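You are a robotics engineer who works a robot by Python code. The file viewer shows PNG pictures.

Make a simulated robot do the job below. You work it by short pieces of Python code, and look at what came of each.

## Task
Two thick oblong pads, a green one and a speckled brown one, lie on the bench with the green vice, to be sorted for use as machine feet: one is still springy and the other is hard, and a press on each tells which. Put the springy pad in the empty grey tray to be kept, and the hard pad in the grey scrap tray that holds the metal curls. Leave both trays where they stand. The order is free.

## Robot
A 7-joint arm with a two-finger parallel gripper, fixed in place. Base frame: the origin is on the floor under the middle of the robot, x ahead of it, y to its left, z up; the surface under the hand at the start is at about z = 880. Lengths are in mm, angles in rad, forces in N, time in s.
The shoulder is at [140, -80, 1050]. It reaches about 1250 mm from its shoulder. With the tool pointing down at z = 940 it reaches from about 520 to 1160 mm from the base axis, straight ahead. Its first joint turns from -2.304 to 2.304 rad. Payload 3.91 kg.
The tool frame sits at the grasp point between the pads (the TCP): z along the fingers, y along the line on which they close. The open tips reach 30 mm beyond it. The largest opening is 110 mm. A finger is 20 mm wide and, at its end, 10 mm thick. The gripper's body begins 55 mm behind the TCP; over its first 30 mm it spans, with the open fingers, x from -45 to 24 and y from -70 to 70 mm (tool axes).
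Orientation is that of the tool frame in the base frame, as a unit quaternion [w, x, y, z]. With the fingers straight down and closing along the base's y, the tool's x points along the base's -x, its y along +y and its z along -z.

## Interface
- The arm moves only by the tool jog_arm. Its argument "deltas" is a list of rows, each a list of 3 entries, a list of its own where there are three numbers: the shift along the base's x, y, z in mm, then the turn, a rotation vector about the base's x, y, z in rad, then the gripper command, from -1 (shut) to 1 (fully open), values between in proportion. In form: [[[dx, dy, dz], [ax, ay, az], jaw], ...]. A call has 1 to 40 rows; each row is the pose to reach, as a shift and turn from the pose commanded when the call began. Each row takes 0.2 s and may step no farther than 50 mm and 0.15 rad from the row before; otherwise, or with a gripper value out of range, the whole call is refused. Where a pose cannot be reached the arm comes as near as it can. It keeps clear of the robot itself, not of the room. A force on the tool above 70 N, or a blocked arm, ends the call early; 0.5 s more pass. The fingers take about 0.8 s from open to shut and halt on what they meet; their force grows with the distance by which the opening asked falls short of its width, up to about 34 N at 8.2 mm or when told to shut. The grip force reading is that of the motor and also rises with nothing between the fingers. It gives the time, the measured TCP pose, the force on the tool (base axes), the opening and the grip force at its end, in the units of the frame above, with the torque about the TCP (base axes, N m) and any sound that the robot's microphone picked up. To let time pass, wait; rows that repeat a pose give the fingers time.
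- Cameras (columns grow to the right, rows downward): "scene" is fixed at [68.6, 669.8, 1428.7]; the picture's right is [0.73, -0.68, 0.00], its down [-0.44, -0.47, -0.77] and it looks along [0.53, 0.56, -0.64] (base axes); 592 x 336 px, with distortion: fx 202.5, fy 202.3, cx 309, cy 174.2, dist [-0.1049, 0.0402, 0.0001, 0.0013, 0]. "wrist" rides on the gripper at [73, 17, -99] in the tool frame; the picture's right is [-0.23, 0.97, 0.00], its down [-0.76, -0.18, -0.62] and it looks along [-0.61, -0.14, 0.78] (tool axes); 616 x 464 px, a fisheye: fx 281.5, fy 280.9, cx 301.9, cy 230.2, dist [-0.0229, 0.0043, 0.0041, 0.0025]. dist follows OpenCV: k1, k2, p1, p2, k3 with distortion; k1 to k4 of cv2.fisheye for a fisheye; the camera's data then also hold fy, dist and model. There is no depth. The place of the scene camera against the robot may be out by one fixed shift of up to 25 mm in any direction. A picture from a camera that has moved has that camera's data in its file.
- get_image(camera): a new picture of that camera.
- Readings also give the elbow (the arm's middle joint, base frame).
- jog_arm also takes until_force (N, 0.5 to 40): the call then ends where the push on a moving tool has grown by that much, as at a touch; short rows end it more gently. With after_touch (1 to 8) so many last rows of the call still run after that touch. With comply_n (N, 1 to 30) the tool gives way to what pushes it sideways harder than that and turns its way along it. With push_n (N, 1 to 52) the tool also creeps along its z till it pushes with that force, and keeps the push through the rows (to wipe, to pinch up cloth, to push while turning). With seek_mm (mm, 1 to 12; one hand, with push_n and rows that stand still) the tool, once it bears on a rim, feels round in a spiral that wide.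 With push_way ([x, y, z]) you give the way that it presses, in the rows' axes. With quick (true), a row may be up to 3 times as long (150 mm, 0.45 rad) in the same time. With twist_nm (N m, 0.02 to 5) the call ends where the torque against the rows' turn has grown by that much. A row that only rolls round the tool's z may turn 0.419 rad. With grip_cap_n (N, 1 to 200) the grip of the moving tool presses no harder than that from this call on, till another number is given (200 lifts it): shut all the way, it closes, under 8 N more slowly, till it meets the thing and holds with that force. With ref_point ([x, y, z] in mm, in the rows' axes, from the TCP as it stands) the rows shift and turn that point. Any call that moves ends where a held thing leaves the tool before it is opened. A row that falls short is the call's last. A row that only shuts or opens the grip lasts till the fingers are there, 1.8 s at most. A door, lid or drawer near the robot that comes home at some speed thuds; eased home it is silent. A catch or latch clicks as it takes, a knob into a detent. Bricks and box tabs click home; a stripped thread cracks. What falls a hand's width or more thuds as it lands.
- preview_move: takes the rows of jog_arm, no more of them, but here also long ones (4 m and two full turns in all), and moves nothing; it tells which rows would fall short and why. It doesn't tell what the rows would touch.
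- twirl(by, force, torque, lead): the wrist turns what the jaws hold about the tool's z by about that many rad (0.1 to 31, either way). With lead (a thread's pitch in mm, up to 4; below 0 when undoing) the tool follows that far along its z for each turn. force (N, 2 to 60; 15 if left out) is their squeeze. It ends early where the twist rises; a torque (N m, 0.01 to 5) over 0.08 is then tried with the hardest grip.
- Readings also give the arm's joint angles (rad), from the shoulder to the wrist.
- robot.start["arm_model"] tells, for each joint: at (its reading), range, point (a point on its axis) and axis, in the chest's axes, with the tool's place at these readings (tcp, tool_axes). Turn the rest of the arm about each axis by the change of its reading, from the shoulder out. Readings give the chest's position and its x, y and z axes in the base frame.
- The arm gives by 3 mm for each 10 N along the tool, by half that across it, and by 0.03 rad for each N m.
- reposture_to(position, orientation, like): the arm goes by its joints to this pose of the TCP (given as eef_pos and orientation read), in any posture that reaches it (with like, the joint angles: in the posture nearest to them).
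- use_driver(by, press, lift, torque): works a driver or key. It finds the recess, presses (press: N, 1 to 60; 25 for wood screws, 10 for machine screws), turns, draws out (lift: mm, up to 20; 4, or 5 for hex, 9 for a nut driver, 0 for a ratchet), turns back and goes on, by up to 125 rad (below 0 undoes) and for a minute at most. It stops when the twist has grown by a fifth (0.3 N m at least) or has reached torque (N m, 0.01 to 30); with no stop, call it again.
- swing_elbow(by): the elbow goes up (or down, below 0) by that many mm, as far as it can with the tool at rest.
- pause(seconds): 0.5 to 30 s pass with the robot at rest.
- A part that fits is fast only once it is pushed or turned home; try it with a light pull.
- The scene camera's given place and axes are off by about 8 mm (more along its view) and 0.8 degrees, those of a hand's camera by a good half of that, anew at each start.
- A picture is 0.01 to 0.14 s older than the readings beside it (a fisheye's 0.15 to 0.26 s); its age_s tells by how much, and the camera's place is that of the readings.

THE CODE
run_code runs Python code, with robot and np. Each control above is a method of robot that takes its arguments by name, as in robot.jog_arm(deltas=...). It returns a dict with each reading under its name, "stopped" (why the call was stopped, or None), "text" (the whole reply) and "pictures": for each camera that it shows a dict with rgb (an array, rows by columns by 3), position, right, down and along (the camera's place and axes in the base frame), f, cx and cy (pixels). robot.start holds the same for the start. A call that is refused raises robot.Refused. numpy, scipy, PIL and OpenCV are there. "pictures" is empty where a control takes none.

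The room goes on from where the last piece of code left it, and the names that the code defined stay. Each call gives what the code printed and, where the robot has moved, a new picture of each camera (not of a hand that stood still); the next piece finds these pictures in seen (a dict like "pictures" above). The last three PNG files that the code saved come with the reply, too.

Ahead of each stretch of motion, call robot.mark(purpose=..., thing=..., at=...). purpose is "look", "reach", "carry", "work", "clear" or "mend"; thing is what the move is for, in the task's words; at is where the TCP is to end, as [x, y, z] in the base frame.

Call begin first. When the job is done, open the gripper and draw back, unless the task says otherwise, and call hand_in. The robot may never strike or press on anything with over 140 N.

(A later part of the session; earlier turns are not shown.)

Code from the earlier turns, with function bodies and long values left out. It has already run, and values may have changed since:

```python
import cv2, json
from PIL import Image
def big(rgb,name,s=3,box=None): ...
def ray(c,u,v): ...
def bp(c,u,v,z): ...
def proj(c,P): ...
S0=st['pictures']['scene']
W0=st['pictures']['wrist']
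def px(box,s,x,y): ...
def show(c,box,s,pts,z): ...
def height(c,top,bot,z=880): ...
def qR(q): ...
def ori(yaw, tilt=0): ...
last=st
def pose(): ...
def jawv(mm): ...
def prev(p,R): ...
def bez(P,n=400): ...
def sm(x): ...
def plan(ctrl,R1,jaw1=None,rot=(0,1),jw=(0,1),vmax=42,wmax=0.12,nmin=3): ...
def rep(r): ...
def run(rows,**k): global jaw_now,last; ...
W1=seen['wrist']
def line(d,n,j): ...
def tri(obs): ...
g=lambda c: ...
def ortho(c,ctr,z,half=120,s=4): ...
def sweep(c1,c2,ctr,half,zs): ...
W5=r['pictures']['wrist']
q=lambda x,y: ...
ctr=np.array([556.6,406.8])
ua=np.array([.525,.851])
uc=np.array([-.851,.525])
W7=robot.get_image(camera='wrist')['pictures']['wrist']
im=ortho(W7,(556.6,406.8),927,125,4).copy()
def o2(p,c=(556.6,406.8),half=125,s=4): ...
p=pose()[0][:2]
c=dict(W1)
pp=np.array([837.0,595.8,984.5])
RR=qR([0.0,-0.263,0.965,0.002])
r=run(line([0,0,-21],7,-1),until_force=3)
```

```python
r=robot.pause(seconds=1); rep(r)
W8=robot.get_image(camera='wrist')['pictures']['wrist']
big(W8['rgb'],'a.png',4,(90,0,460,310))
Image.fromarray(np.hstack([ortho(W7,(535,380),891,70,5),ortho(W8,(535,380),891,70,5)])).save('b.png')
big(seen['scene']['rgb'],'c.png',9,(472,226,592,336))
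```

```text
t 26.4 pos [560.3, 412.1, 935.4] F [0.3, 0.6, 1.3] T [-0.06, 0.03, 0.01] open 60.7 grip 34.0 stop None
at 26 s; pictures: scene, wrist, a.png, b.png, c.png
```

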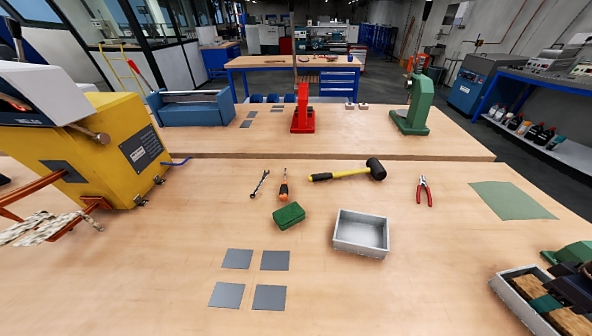

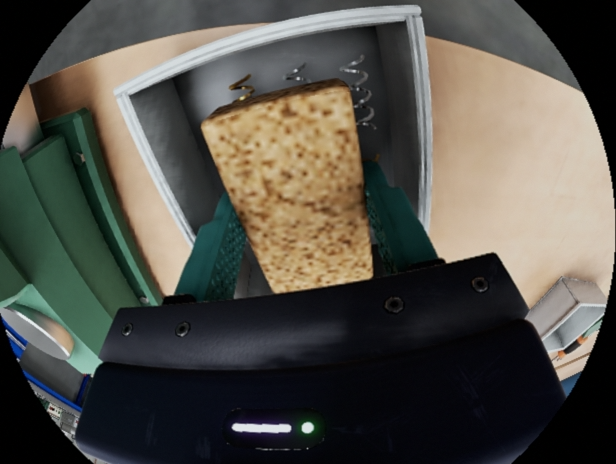

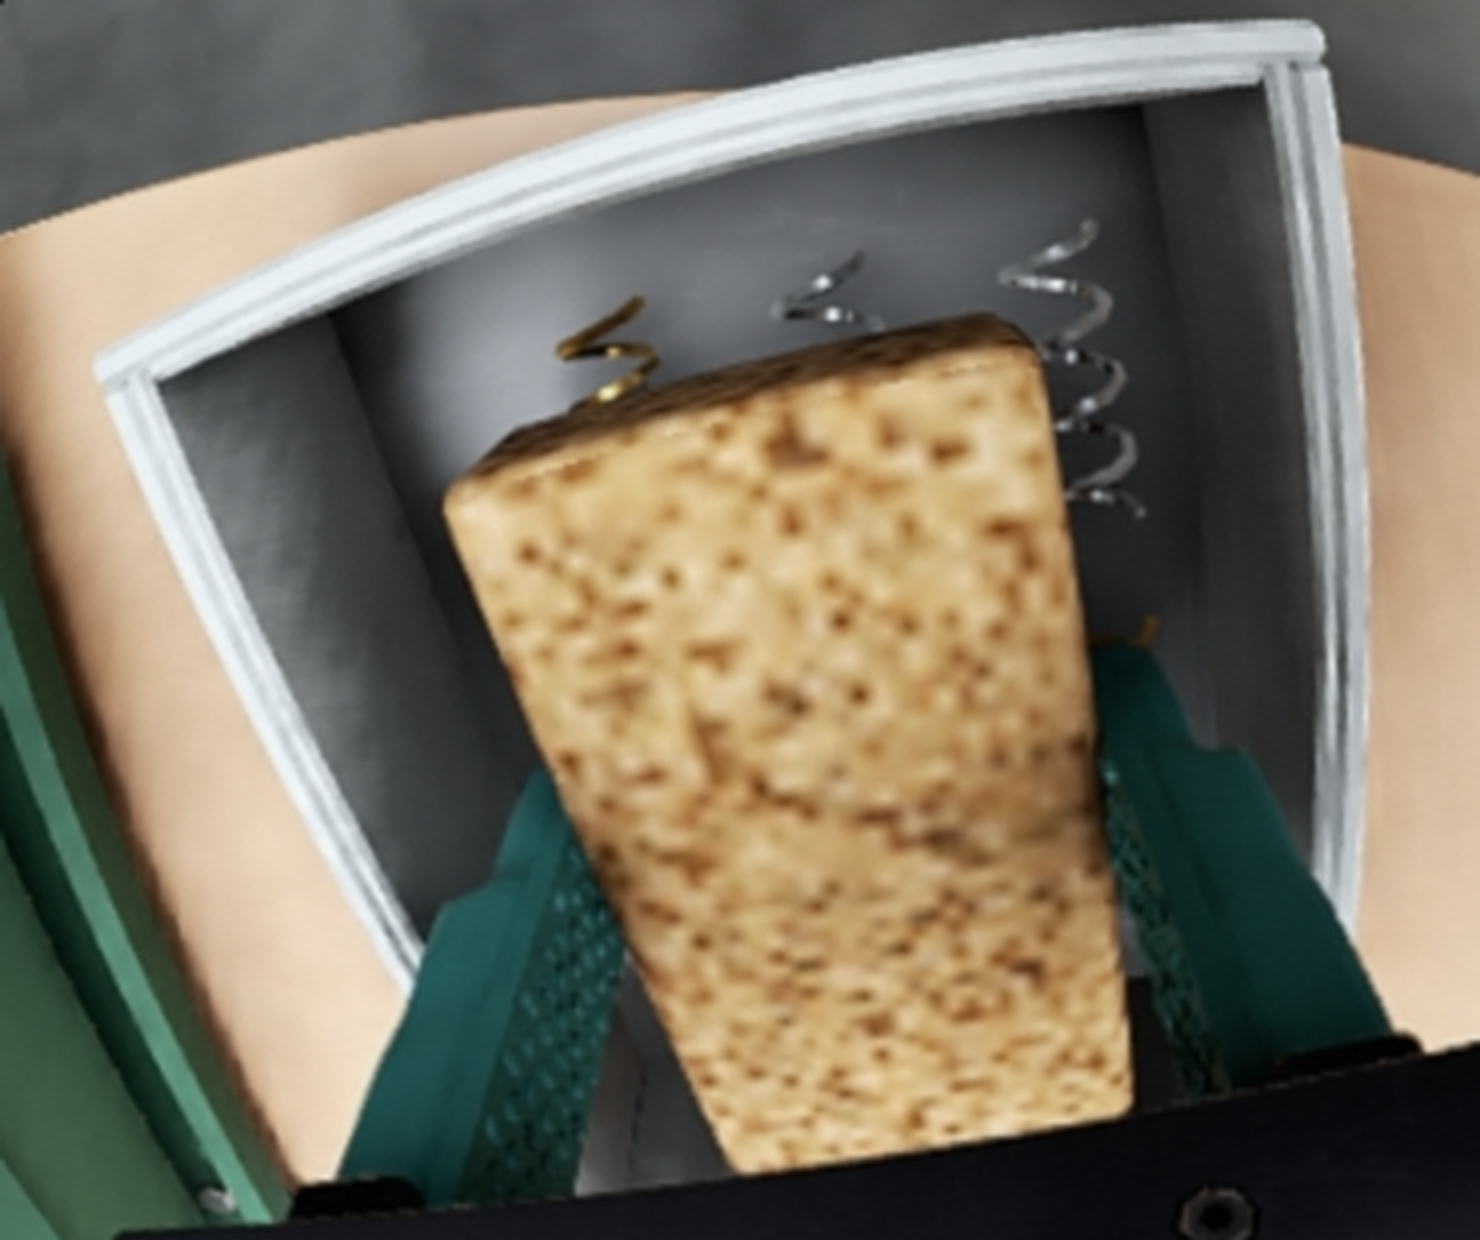

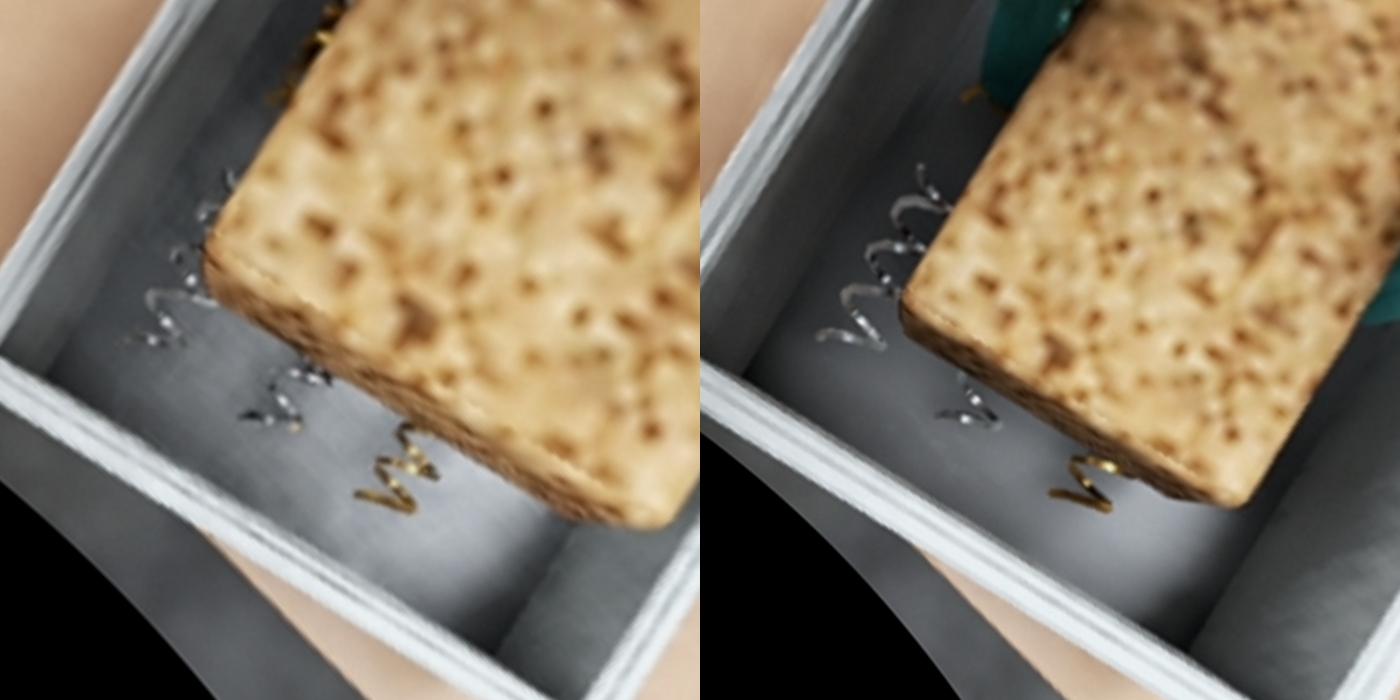

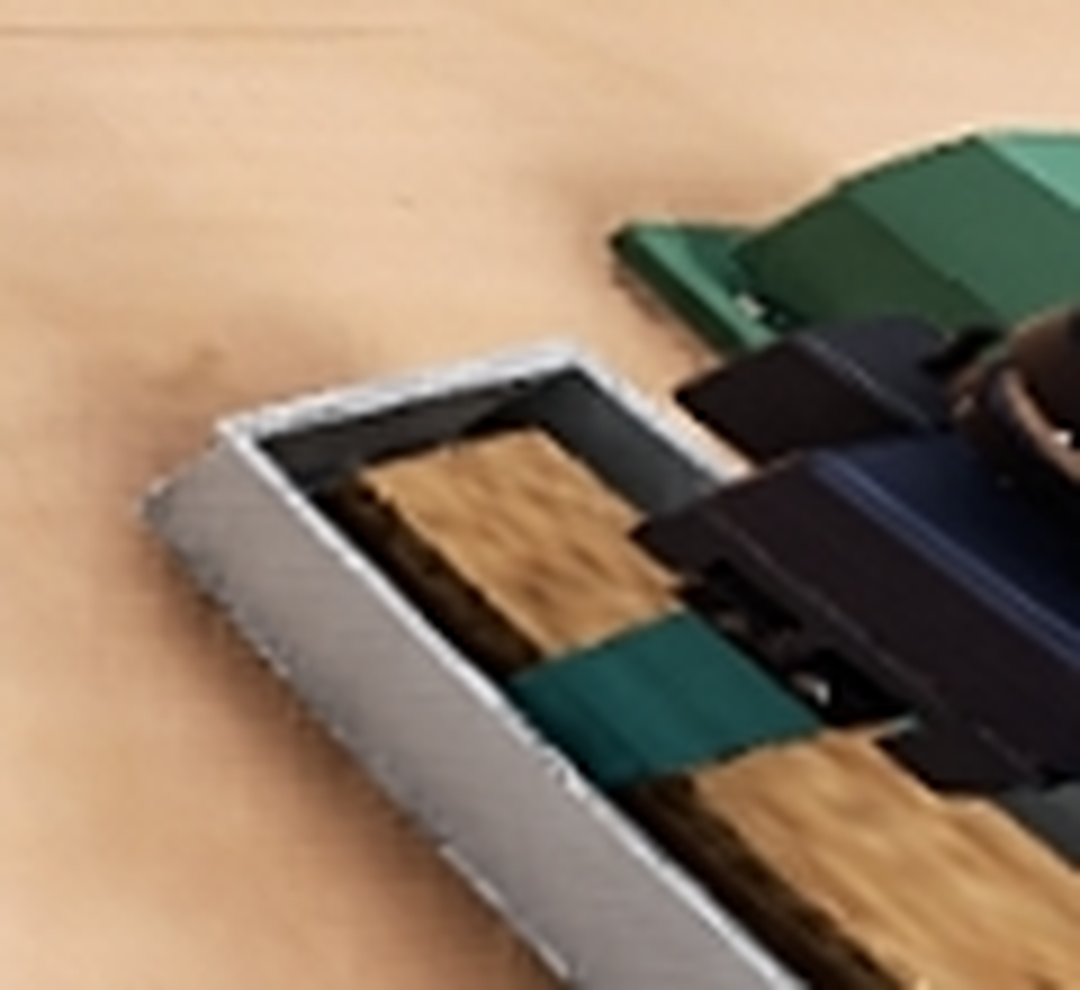

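```python
robot.mark(purpose='clear',thing='hard speckled brown pad in the scrap tray',at=[560,412,935])
run([[[0,0,0],[0,0,0],jawv(73)]])
for t in (24,26,28,30):
    R=ori(83,t); tip=np.array([302,1040,890.]); p=tip-R.apply([0,0,25])
    print(t,p,prev(p,R)[:90],'|',prev(p+[0,0,60],R)[:90])
```

```text
t 27.1 pos [560.3, 412.1, 935.0] F [-1.2, -0.4, 0.4] T [-0.02, -0.01, 0.01] open 72.9 grip 0.1 stop None
24 [ 300.8 1029.9  912.8] every row is in reach | every row is in reach
26 [ 300.7 1029.1  912.5] every row is in reach | every row is in reach
28 [ 300.6 1028.4  912.1] every row is in reach | every row is in reach
30 [ 300.5 1027.6  911.7] every row is in reach | every row is in reach
at 27 s; pictures: scene, wrist
```

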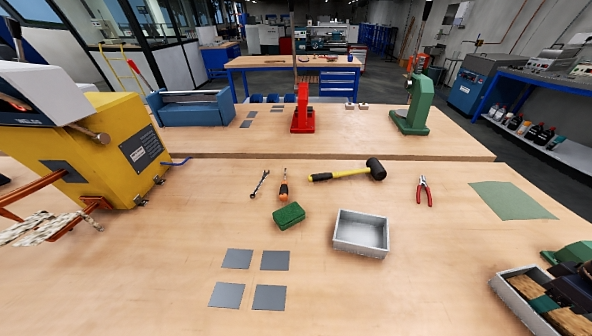

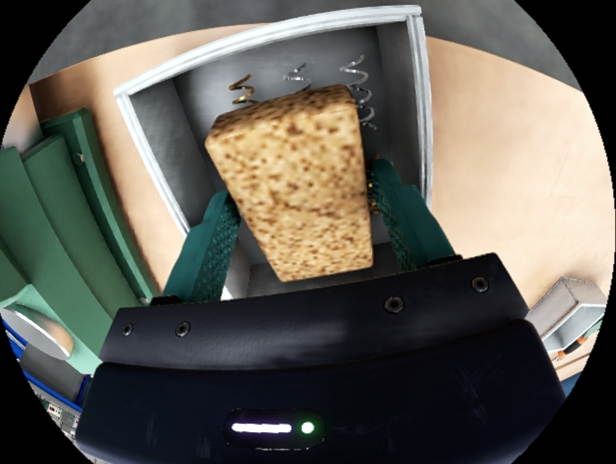

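```python
robot.mark(purpose='clear',thing='hard speckled brown pad in the scrap tray',at=[560,412,985])
run(plan([[560,412,985]],None))
Rg=ori(83,25)
tgt=(np.array([299,1016,955.])-Rg.apply([0,0,30])).round().tolist()
rows=plan([[530,470,1050],[380,740,1060],[293,965,1045],tgt],Rg,-1,rot=(0.08,.9),jw=(0.25,0.7))
print(tgt,len(rows),robot.preview_move(deltas=rows)['text'])
robot.mark(purpose='reach',thing='green pad',at=tgt)
r=run(rows); print(r['text'])
```

```text
t 28.3 pos [560.4, 411.2, 984.7] F [0.0, 0.1, -0.1] T [0.02, 0.0, -0.01] open 72.9 grip 0.1 stop None
[297.0, 1003.0, 982.0] 19 every row is in reach
t 32.6 pos [296.2, 1004.2, 982.0] F [0.5, 0.8, 0.0] T [-0.02, 0.01, 0.03] open 0.1 grip 24.7 stop None
clock: 32.6
eef_pos: [296.2, 1004.2, 982.0]
orientation: [0.16, -0.648, 0.731, 0.146]
wrist_force: [0.5, 0.8, 0.0]
ft_torque: [-0.02, 0.01, 0.03]
opening: 0.1
grip_force: 24.7
joint angles: [-1.333, 1.157, 0.298, 0.644, -0.307, 0.929, 0.079]
elbow: [245.4, 420.0, 1227.7]
joints allow a turn about the tool's z of: [3.142, -3.142]
chest position: [139.7, -0.7, 1049.3]
chest axes: [[1.0, 0.0004, 0.0], [-0.0004, 1.0, -0.0001], [0.0, 0.0001, 1.0]]
at 33 s; pictures: scene, wrist
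```

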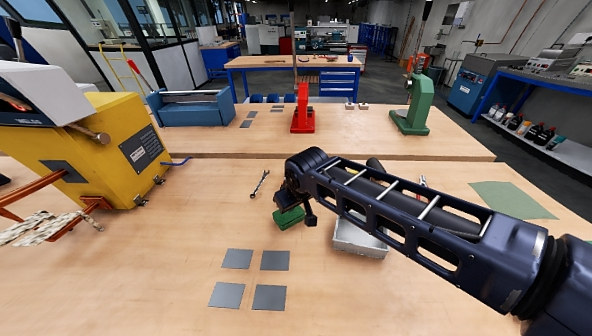

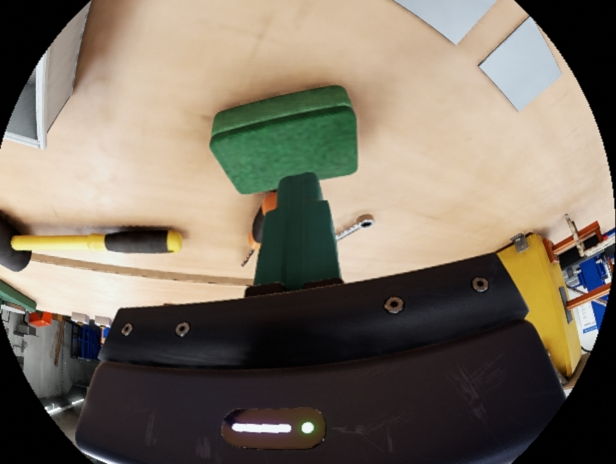

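```python
W9=robot.get_image(camera='wrist')['pictures']['wrist']
big(W9['rgb'],'a.png',7,(190,70,390,240))
Image.fromarray(np.hstack([ortho(W9,(302,1037),910,80,5),ortho(W9,(302,1037),881,80,5)])).save('b.png')
Image.fromarray(np.hstack([ortho(S0,(302,1037),910,80,5),ortho(S0,(302,1037),881,80,5)])).save('c.png')
print(W9['position'])
```

```text
[ 266.5  898.4 1040.7]
at 33 s; pictures: a.png, b.png, c.png
```

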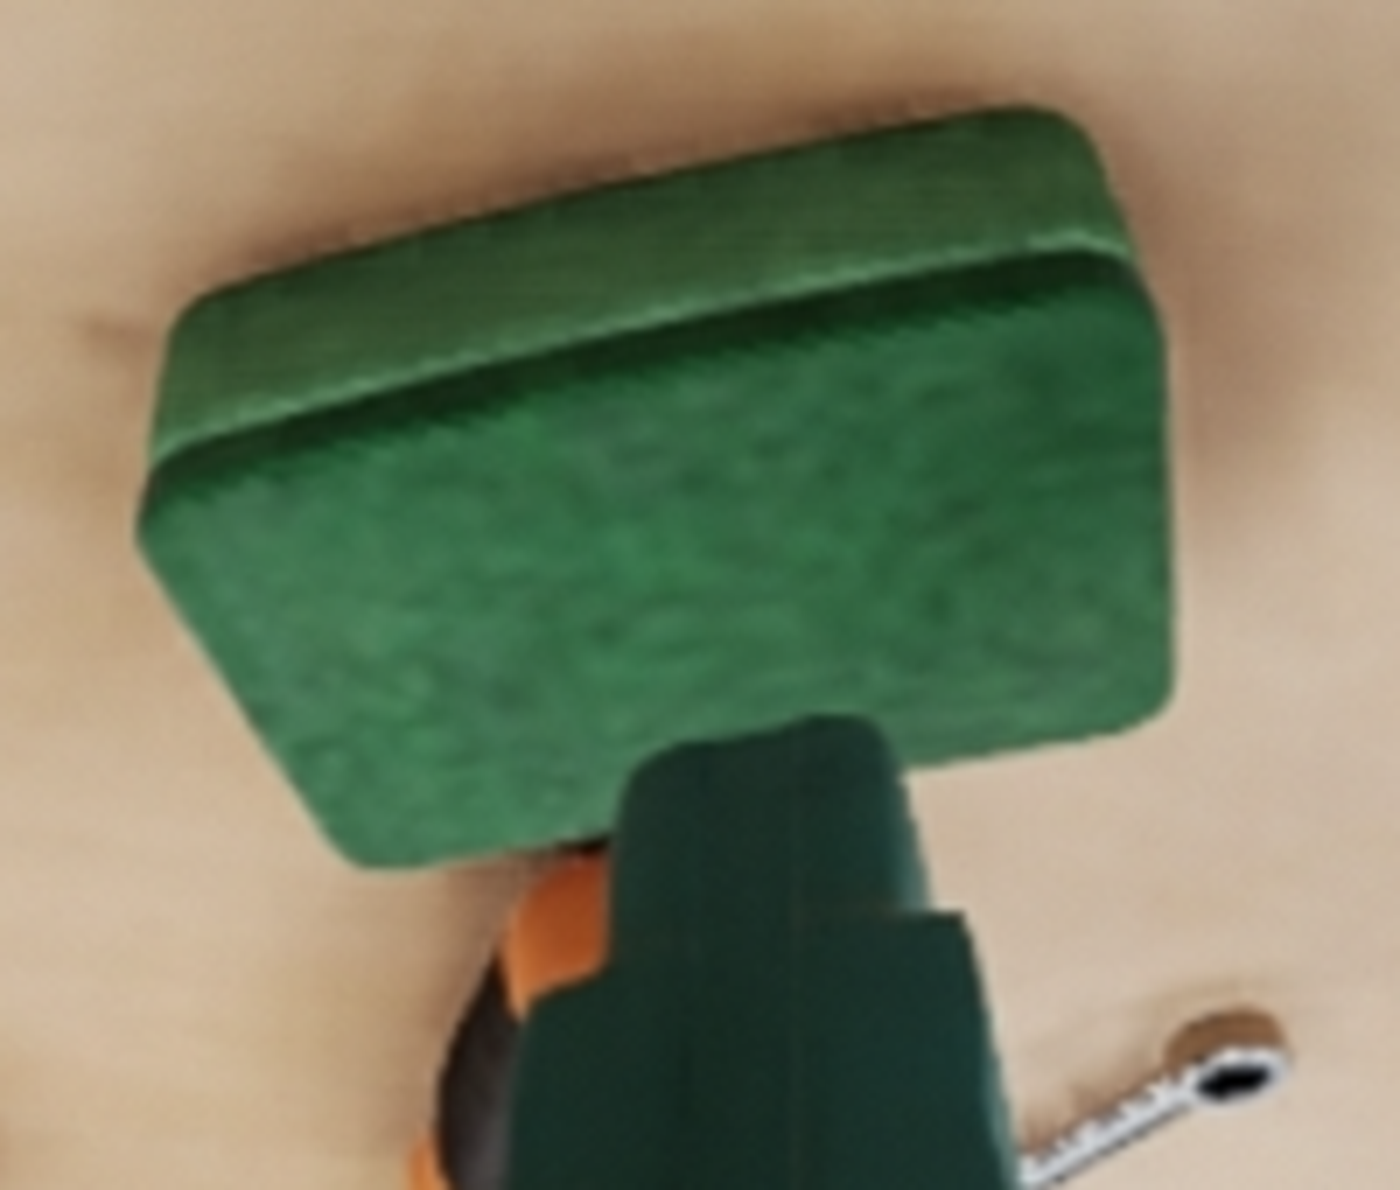

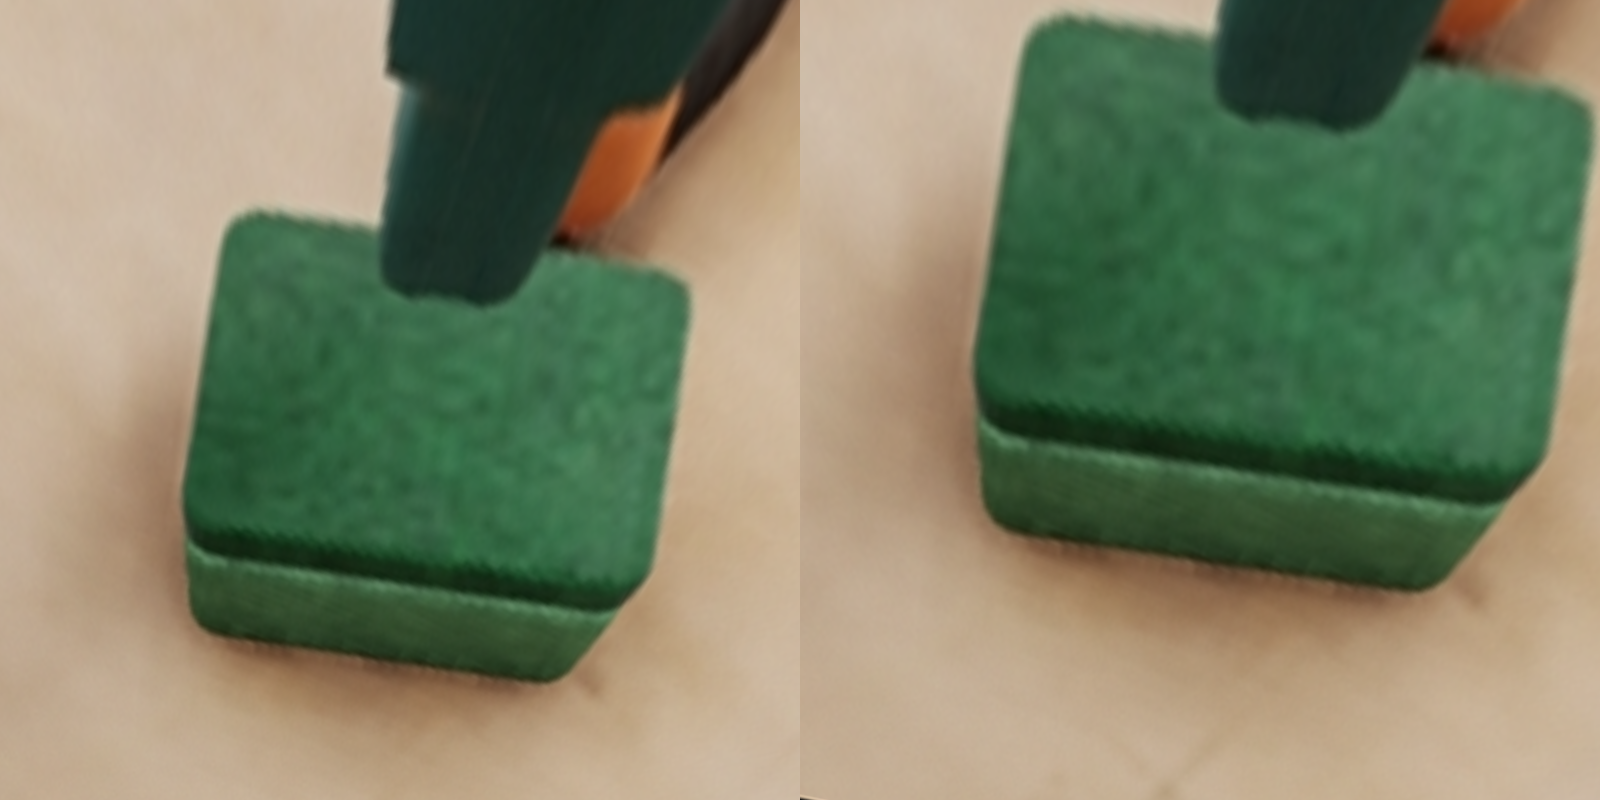

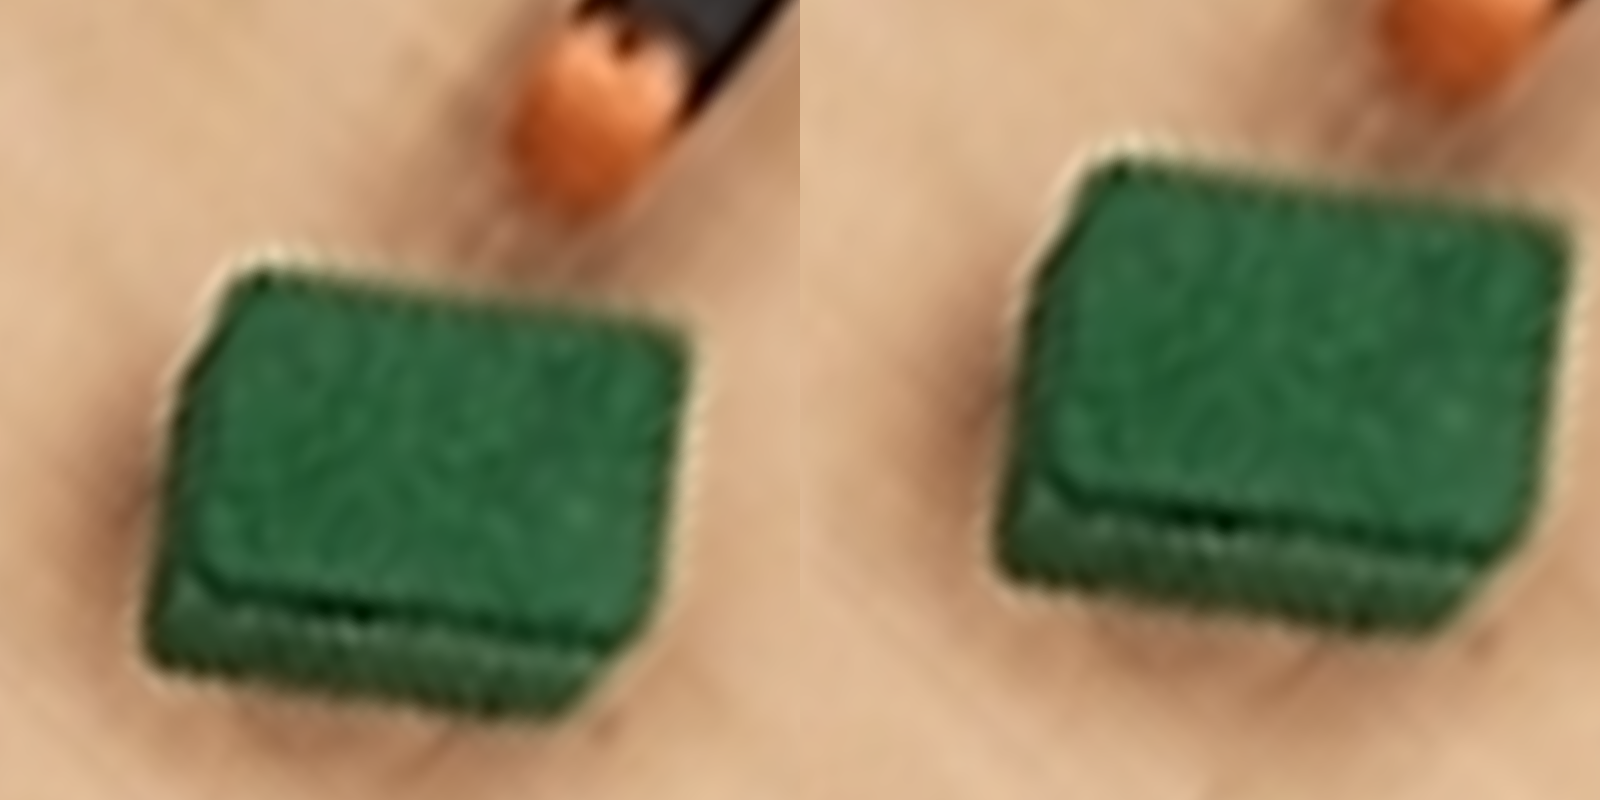

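```python
Rg=ori(82,25)
robot.mark(purpose='reach',thing='green pad',at=[308,1032,949])
run(plan([[308,1030,970],[308.3,1032,949]],Rg,vmax=20))
robot.mark(purpose='work',thing='green pad',at=[308,1032,935])
g1=run(line([0,0,-20],10,-1),until_force=3)
g2=run(line([0,0,-6],3,-1))
```

```text
t 33.8 pos [307.9, 1032.7, 950.9] F [-0.9, -0.2, 0.9] T [0.04, 0.01, 0.0] open 0.1 grip 24.5 stop None
t 35.7 pos [307.7, 1032.0, 940.5] F [0.1, 0.5, 2.2] T [0.03, 0.02, -0.01] open 0.1 grip 24.7 stop stopped in row 7: the force on the tool changed by as much as was asked; the commanded pose now lies on the row's line, as far along as the tool got
t 36.7 pos [307.6, 1031.7, 935.1] F [-0.3, 0.1, 5.4] T [0.03, -0.01, 0.05] open 0.1 grip 24.6 stop None
at 37 s; pictures: scene, wrist
```

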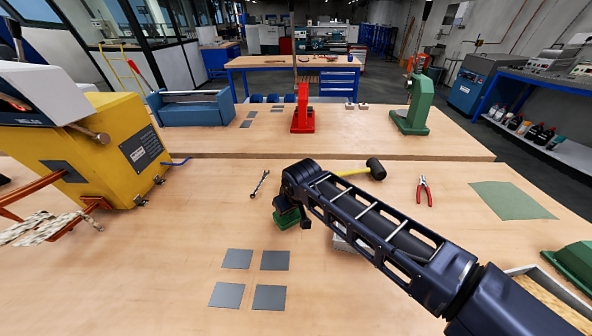

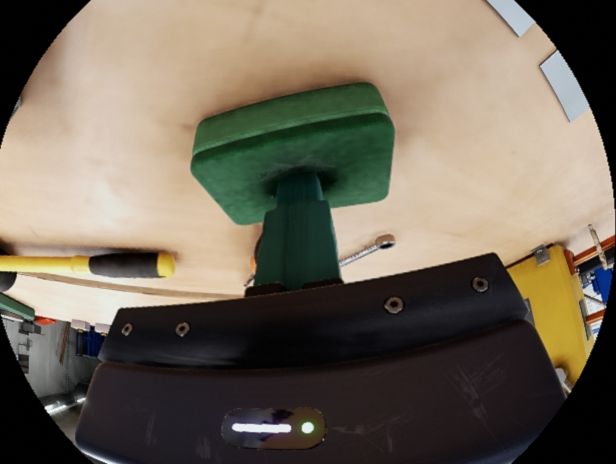

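```python
robot.mark(purpose='reach',thing='springy green pad',at=[307,1025,918.5])
run([[[0,0,7],[0,0,0],-1],[[0,0,15],[0,0,0],-1],[[-.3,-2.5,21],[0,0,0],1],[[-.6,-5,24],[0,0,0],1],[[-.8,-7,25],[0,0,0],1]])
W10=robot.get_image(camera='wrist')['pictures']['wrist']
W10=robot.get_image(camera='wrist')['pictures']['wrist']
im=ortho(W10,(308,1036),912,80,6).copy()
p,R=pose()
for sgn in (1,-1):
    cv2.polylines(im,[np.array([o2((p+R.apply([a*10,sgn*b,25]))[:2],(308,1036),80,6) for a,b in((1,55),(1,65),(-1,65),(-1,55))])],True,(255,0,0),2)
Image.fromarray(im).save('a.png')
```

```text
t 38.1 pos [305.4, 1024.5, 958.9] F [0.1, 0.0, 0.0] T [0.02, -0.02, 0.0] open 109.4 grip 0.0 stop None
at 38 s; pictures: scene, wrist, a.png
```

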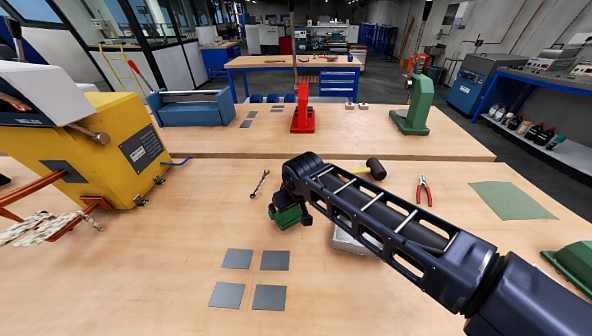

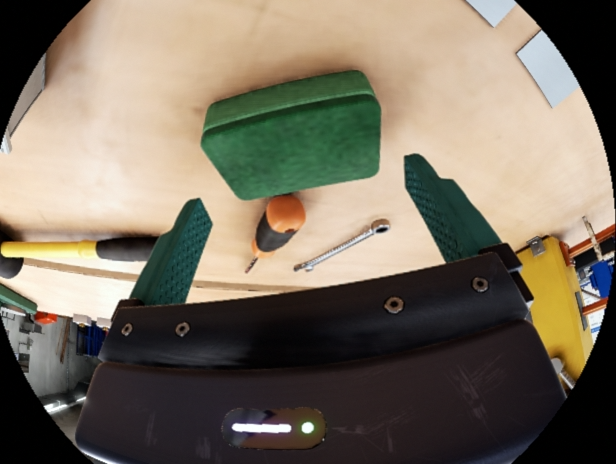

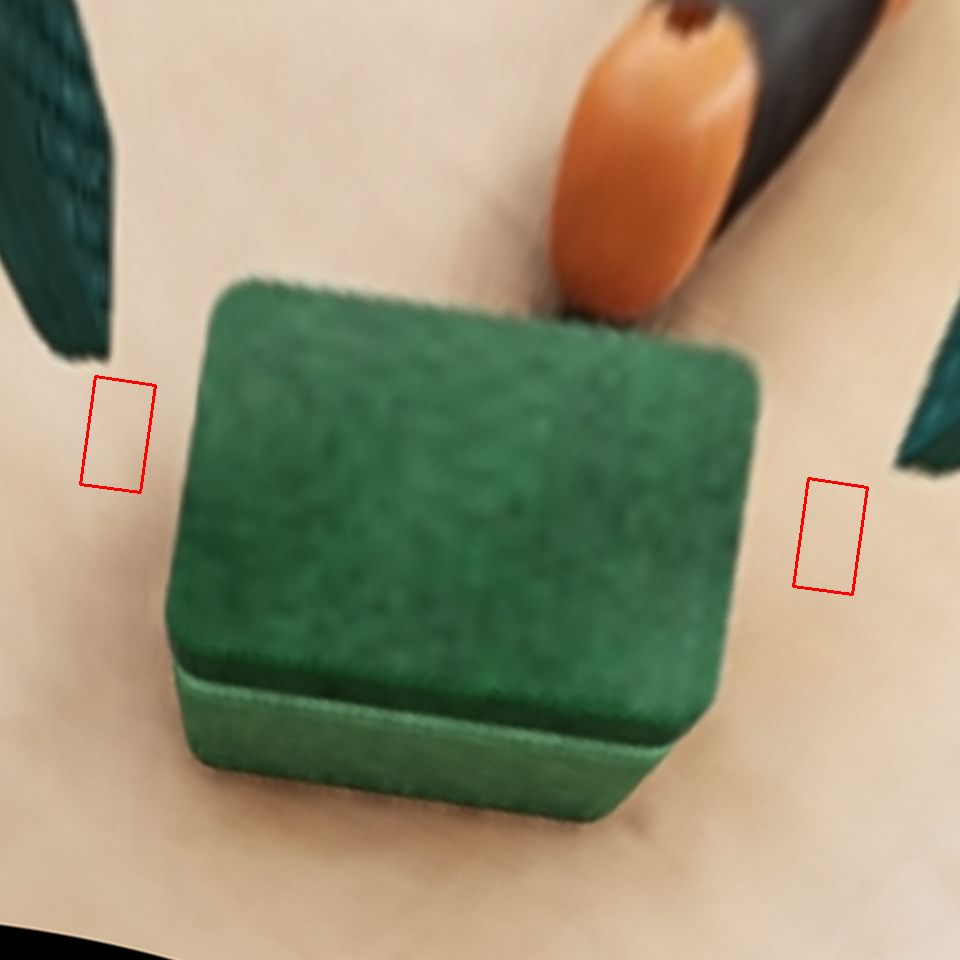

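```python
run(plan([[303.8,1022.7,945],[303.8,1022.7,918.5]],Rg,nmin=5))
```

```text
t 39.6 pos [306.0, 1022.1, 918.8] F [-0.2, 0.3, 0.7] T [-0.06, 0.01, 0.0] open 109.4 grip 0.1 stop None
at 40 s; pictures: scene, wrist
```

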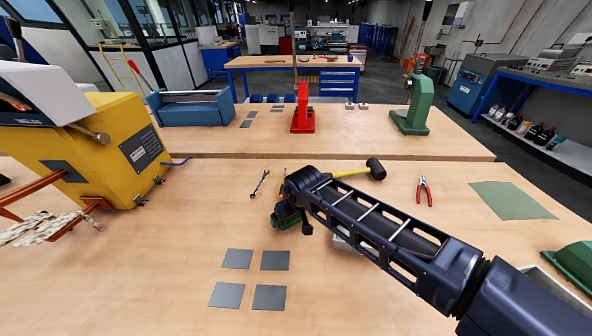

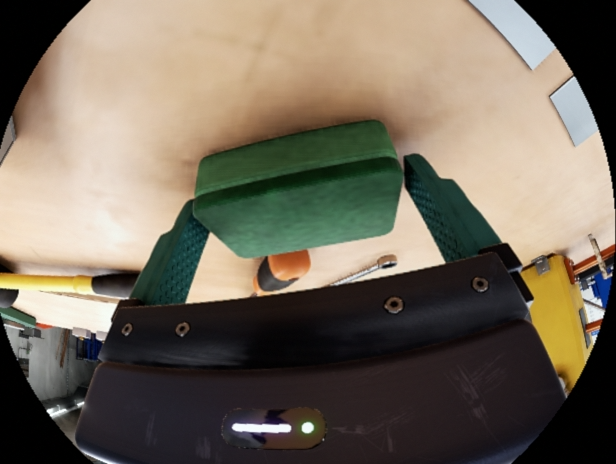

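```python
run([[[0,0,0],[0,0,0],jawv(81)]])
# empty tray from earlier wrist views
c1=np.array([406.2,729.8]); c2=np.array([508.3,796.6]); e=(c2-c1)/np.linalg.norm(c2-c1); nrm=np.array([-e[1],e[0]])
ct=(c1+c2)/2+78*nrm; print(ct,np.degrees(np.arctan2(e[1],e[0])))
print(proj(W9,[[*(c2+156*nrm),927]]),proj(W5,[[*(c2+156*nrm),927],[*(c1+156*nrm),927]])*2.5)
```

```text
t 40.6 pos [306.0, 1022.2, 918.6] F [0.0, 0.5, 0.7] T [0.0, -0.01, 0.01] open 82.1 grip 4.3 stop None
[414.5 828.5] 33.19514016334899
[[ 53.9 142.6]] [[1444.   627.1]
 [1539.1  482.5]]
at 41 s; pictures: scene, wrist
```

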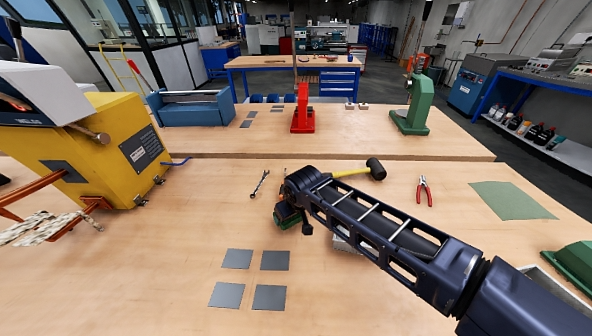

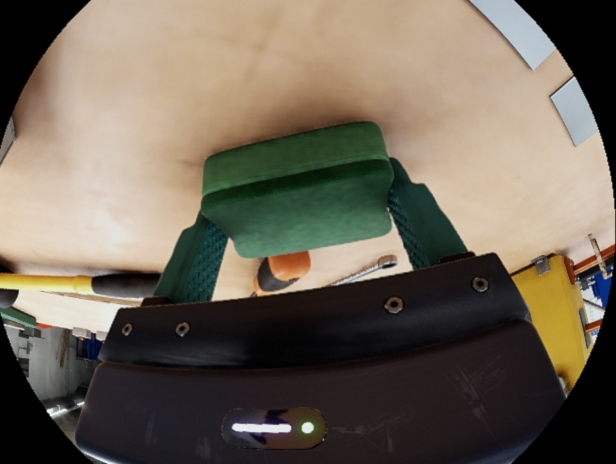

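```python
Rt=ori(32.7,25)
tgt=[406,823,988]
jaw_now=jawv(73)
rows=plan([[306,1022,1010],[310,1010,1030],[406,823,1035],tgt],Rt,rot=(0.15,.9),vmax=26)
print(len(rows),robot.preview_move(deltas=rows)['text'])
robot.mark(purpose='carry',thing='springy green pad to the empty grey tray',at=[406,823,923])
run(rows)
```

```text
18 every row is in reach
t 44.6 pos [405.8, 823.8, 988.0] F [0.4, 0.4, -0.6] T [0.0, 0.03, 0.03] open 73.5 grip 4.6 stop None
at 45 s; pictures: scene, wrist
```

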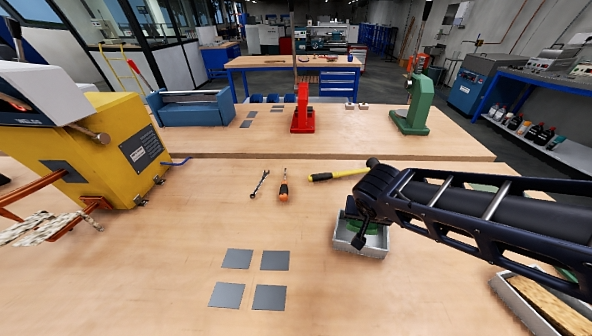

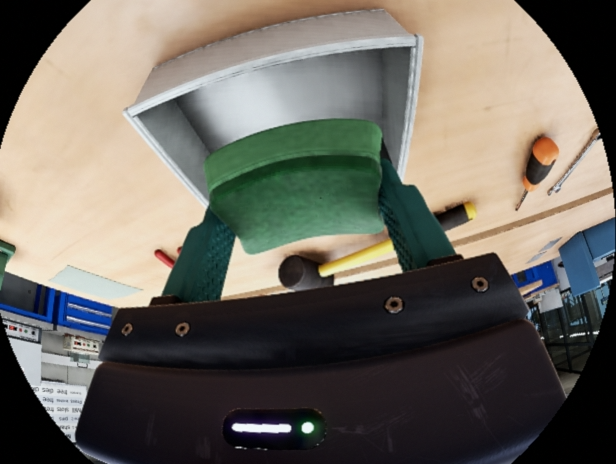

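```python
W11=robot.get_image(camera='wrist')['pictures']['wrist']
im=ortho(W11,ct,927,125,4).copy(); p,R=pose()
for sgn in (1,-1):
    cv2.polylines(im,[np.array([o2((p+R.apply([a*10,sgn*b,0]))[:2],ct) for a,b in((1,52),(1,66),(-1,66),(-1,52))])],True,(0,0,255),2)
cv2.polylines(im,[np.array([o2(p[:2]+(10+a*32)*e+b*47*nrm,ct) for a,b in((1,1),(1,-1),(-1,-1),(-1,1))])],True,(255,0,0),2)
cv2.polylines(im,[np.array([o2(ct+a*61*e+b*78*nrm,ct) for a,b in((1,1),(1,-1),(-1,-1),(-1,1))])],True,(255,0,255),1)
Image.fromarray(im).save('a.png')
```

```text
at 45 s; pictures: a.png
```

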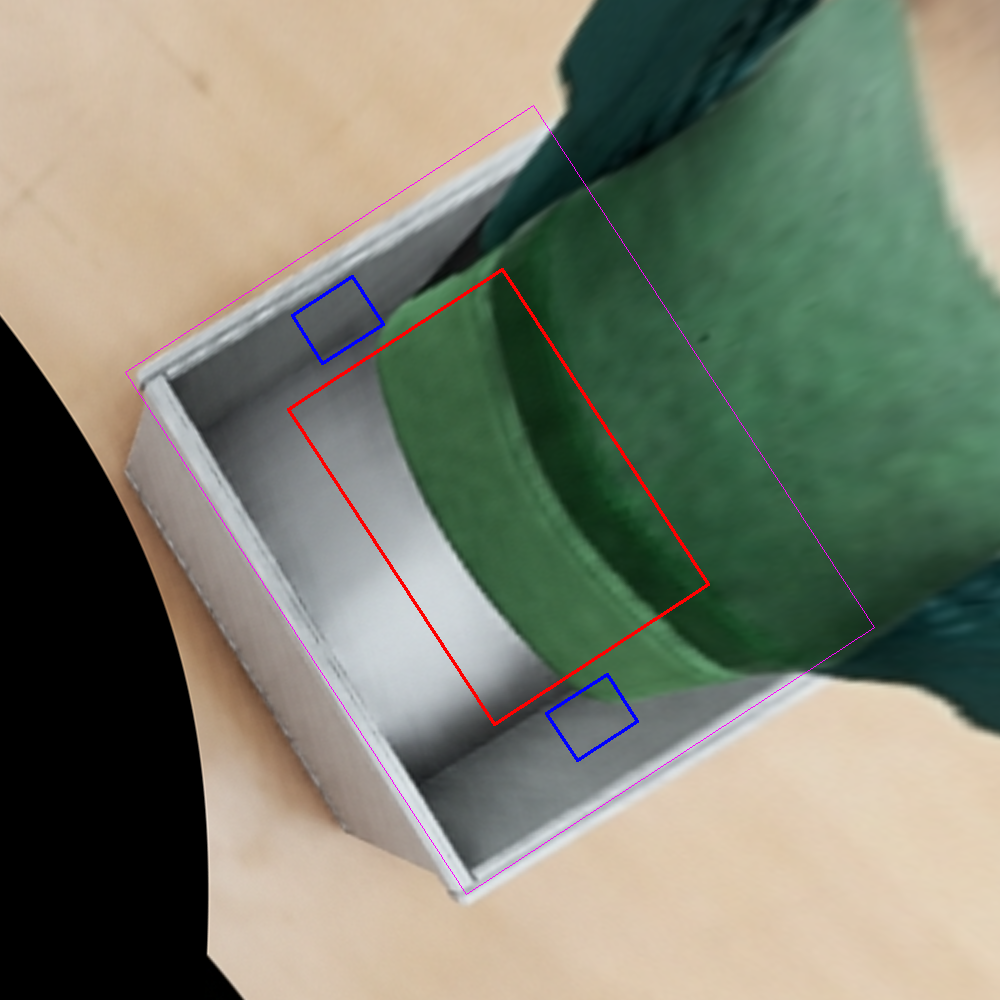

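```python
Rt=ori(32.2,25)
robot.mark(purpose='carry',thing='springy green pad to the empty grey tray',at=[408,820.5,922])
run(plan([[408,820.5,970],[408,820.5,932]],Rt,vmax=20))
run(line([0,0,-(last['eef_pos'][2]-920)],5,jaw_now),until_force=2)
```

```text
t 46.2 pos [407.9, 820.3, 931.6] F [-0.1, -1.3, -0.1] T [0.03, 0.02, 0.03] open 73.5 grip 4.8 stop None
t 48.0 pos [407.9, 820.7, 921.5] F [-0.3, -0.4, 0.5] T [0.03, -0.02, 0.01] open 73.3 grip 5.5 stop stopped in row 5: the force on the tool changed by as much as was asked; the commanded pose now lies on the row's line, as far along as the tool got
at 48 s; pictures: scene, wrist
```

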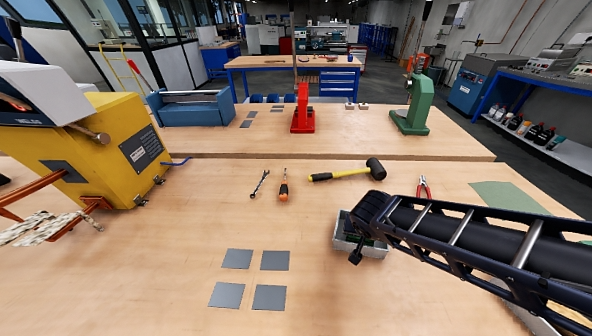

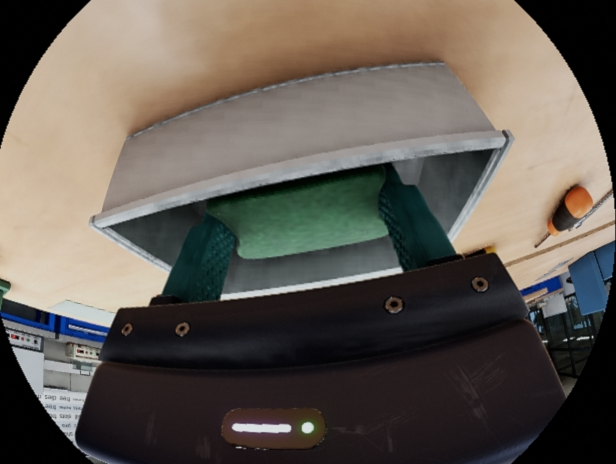

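```python
robot.mark(purpose='clear',thing='springy green pad in the grey tray',at=[408,820.5,921.5])
run([[[0,0,0],[0,0,0],jawv(103)]])
```

```text
t 48.9 pos [407.9, 820.7, 921.1] F [-0.3, 0.1, 0.4] T [0.0, -0.04, -0.02] open 102.4 grip 0.1 stop None
at 49 s; pictures: scene, wrist
```

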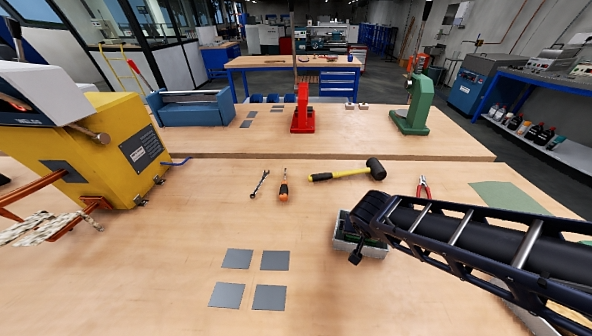

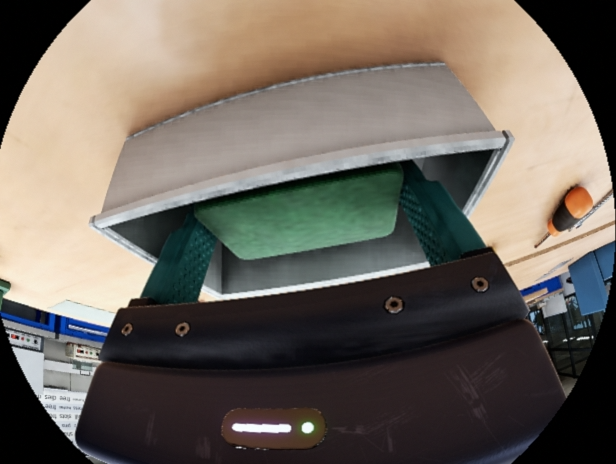

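```python
tgt=[440,670,1100]
rows=plan([[408,820.7,1000],[408,820.7,1040],[408,820.7,1080],tgt],ori(32,0),1,rot=(0.35,1),jw=(0.4,0.5),vmax=34)
print(len(rows),robot.preview_move(deltas=rows)['text'],np.array([r_[0] for r_ in rows[:5]]))
robot.mark(purpose='clear',thing='springy green pad in the grey tray',at=tgt)
run(rows)
Wf=robot.get_image(camera='wrist')['pictures']['wrist']; Sf=robot.get_image(camera='scene')['pictures']['scene']
big(Wf['rgb'],'a.png',2.5); big(np.vstack([S0['rgb'][140:,200:],Sf['rgb'][140:,200:]]),'b.png',3.5)
```

```text
12 every row is in reach [[  0.   -0.    7.1]
 [  0.   -0.   24.4]
 [  0.1  -0.2  51.8]
 [  0.4  -1.6  82.3]
 [  1.8  -8.1 112. ]]
t 51.7 pos [439.5, 670.2, 1100.6] F [0.3, 0.6, 0.3] T [0.01, -0.01, 0.03] open 109.4 grip 0.0 stop None
at 52 s; pictures: scene, wrist, a.png, b.png
```

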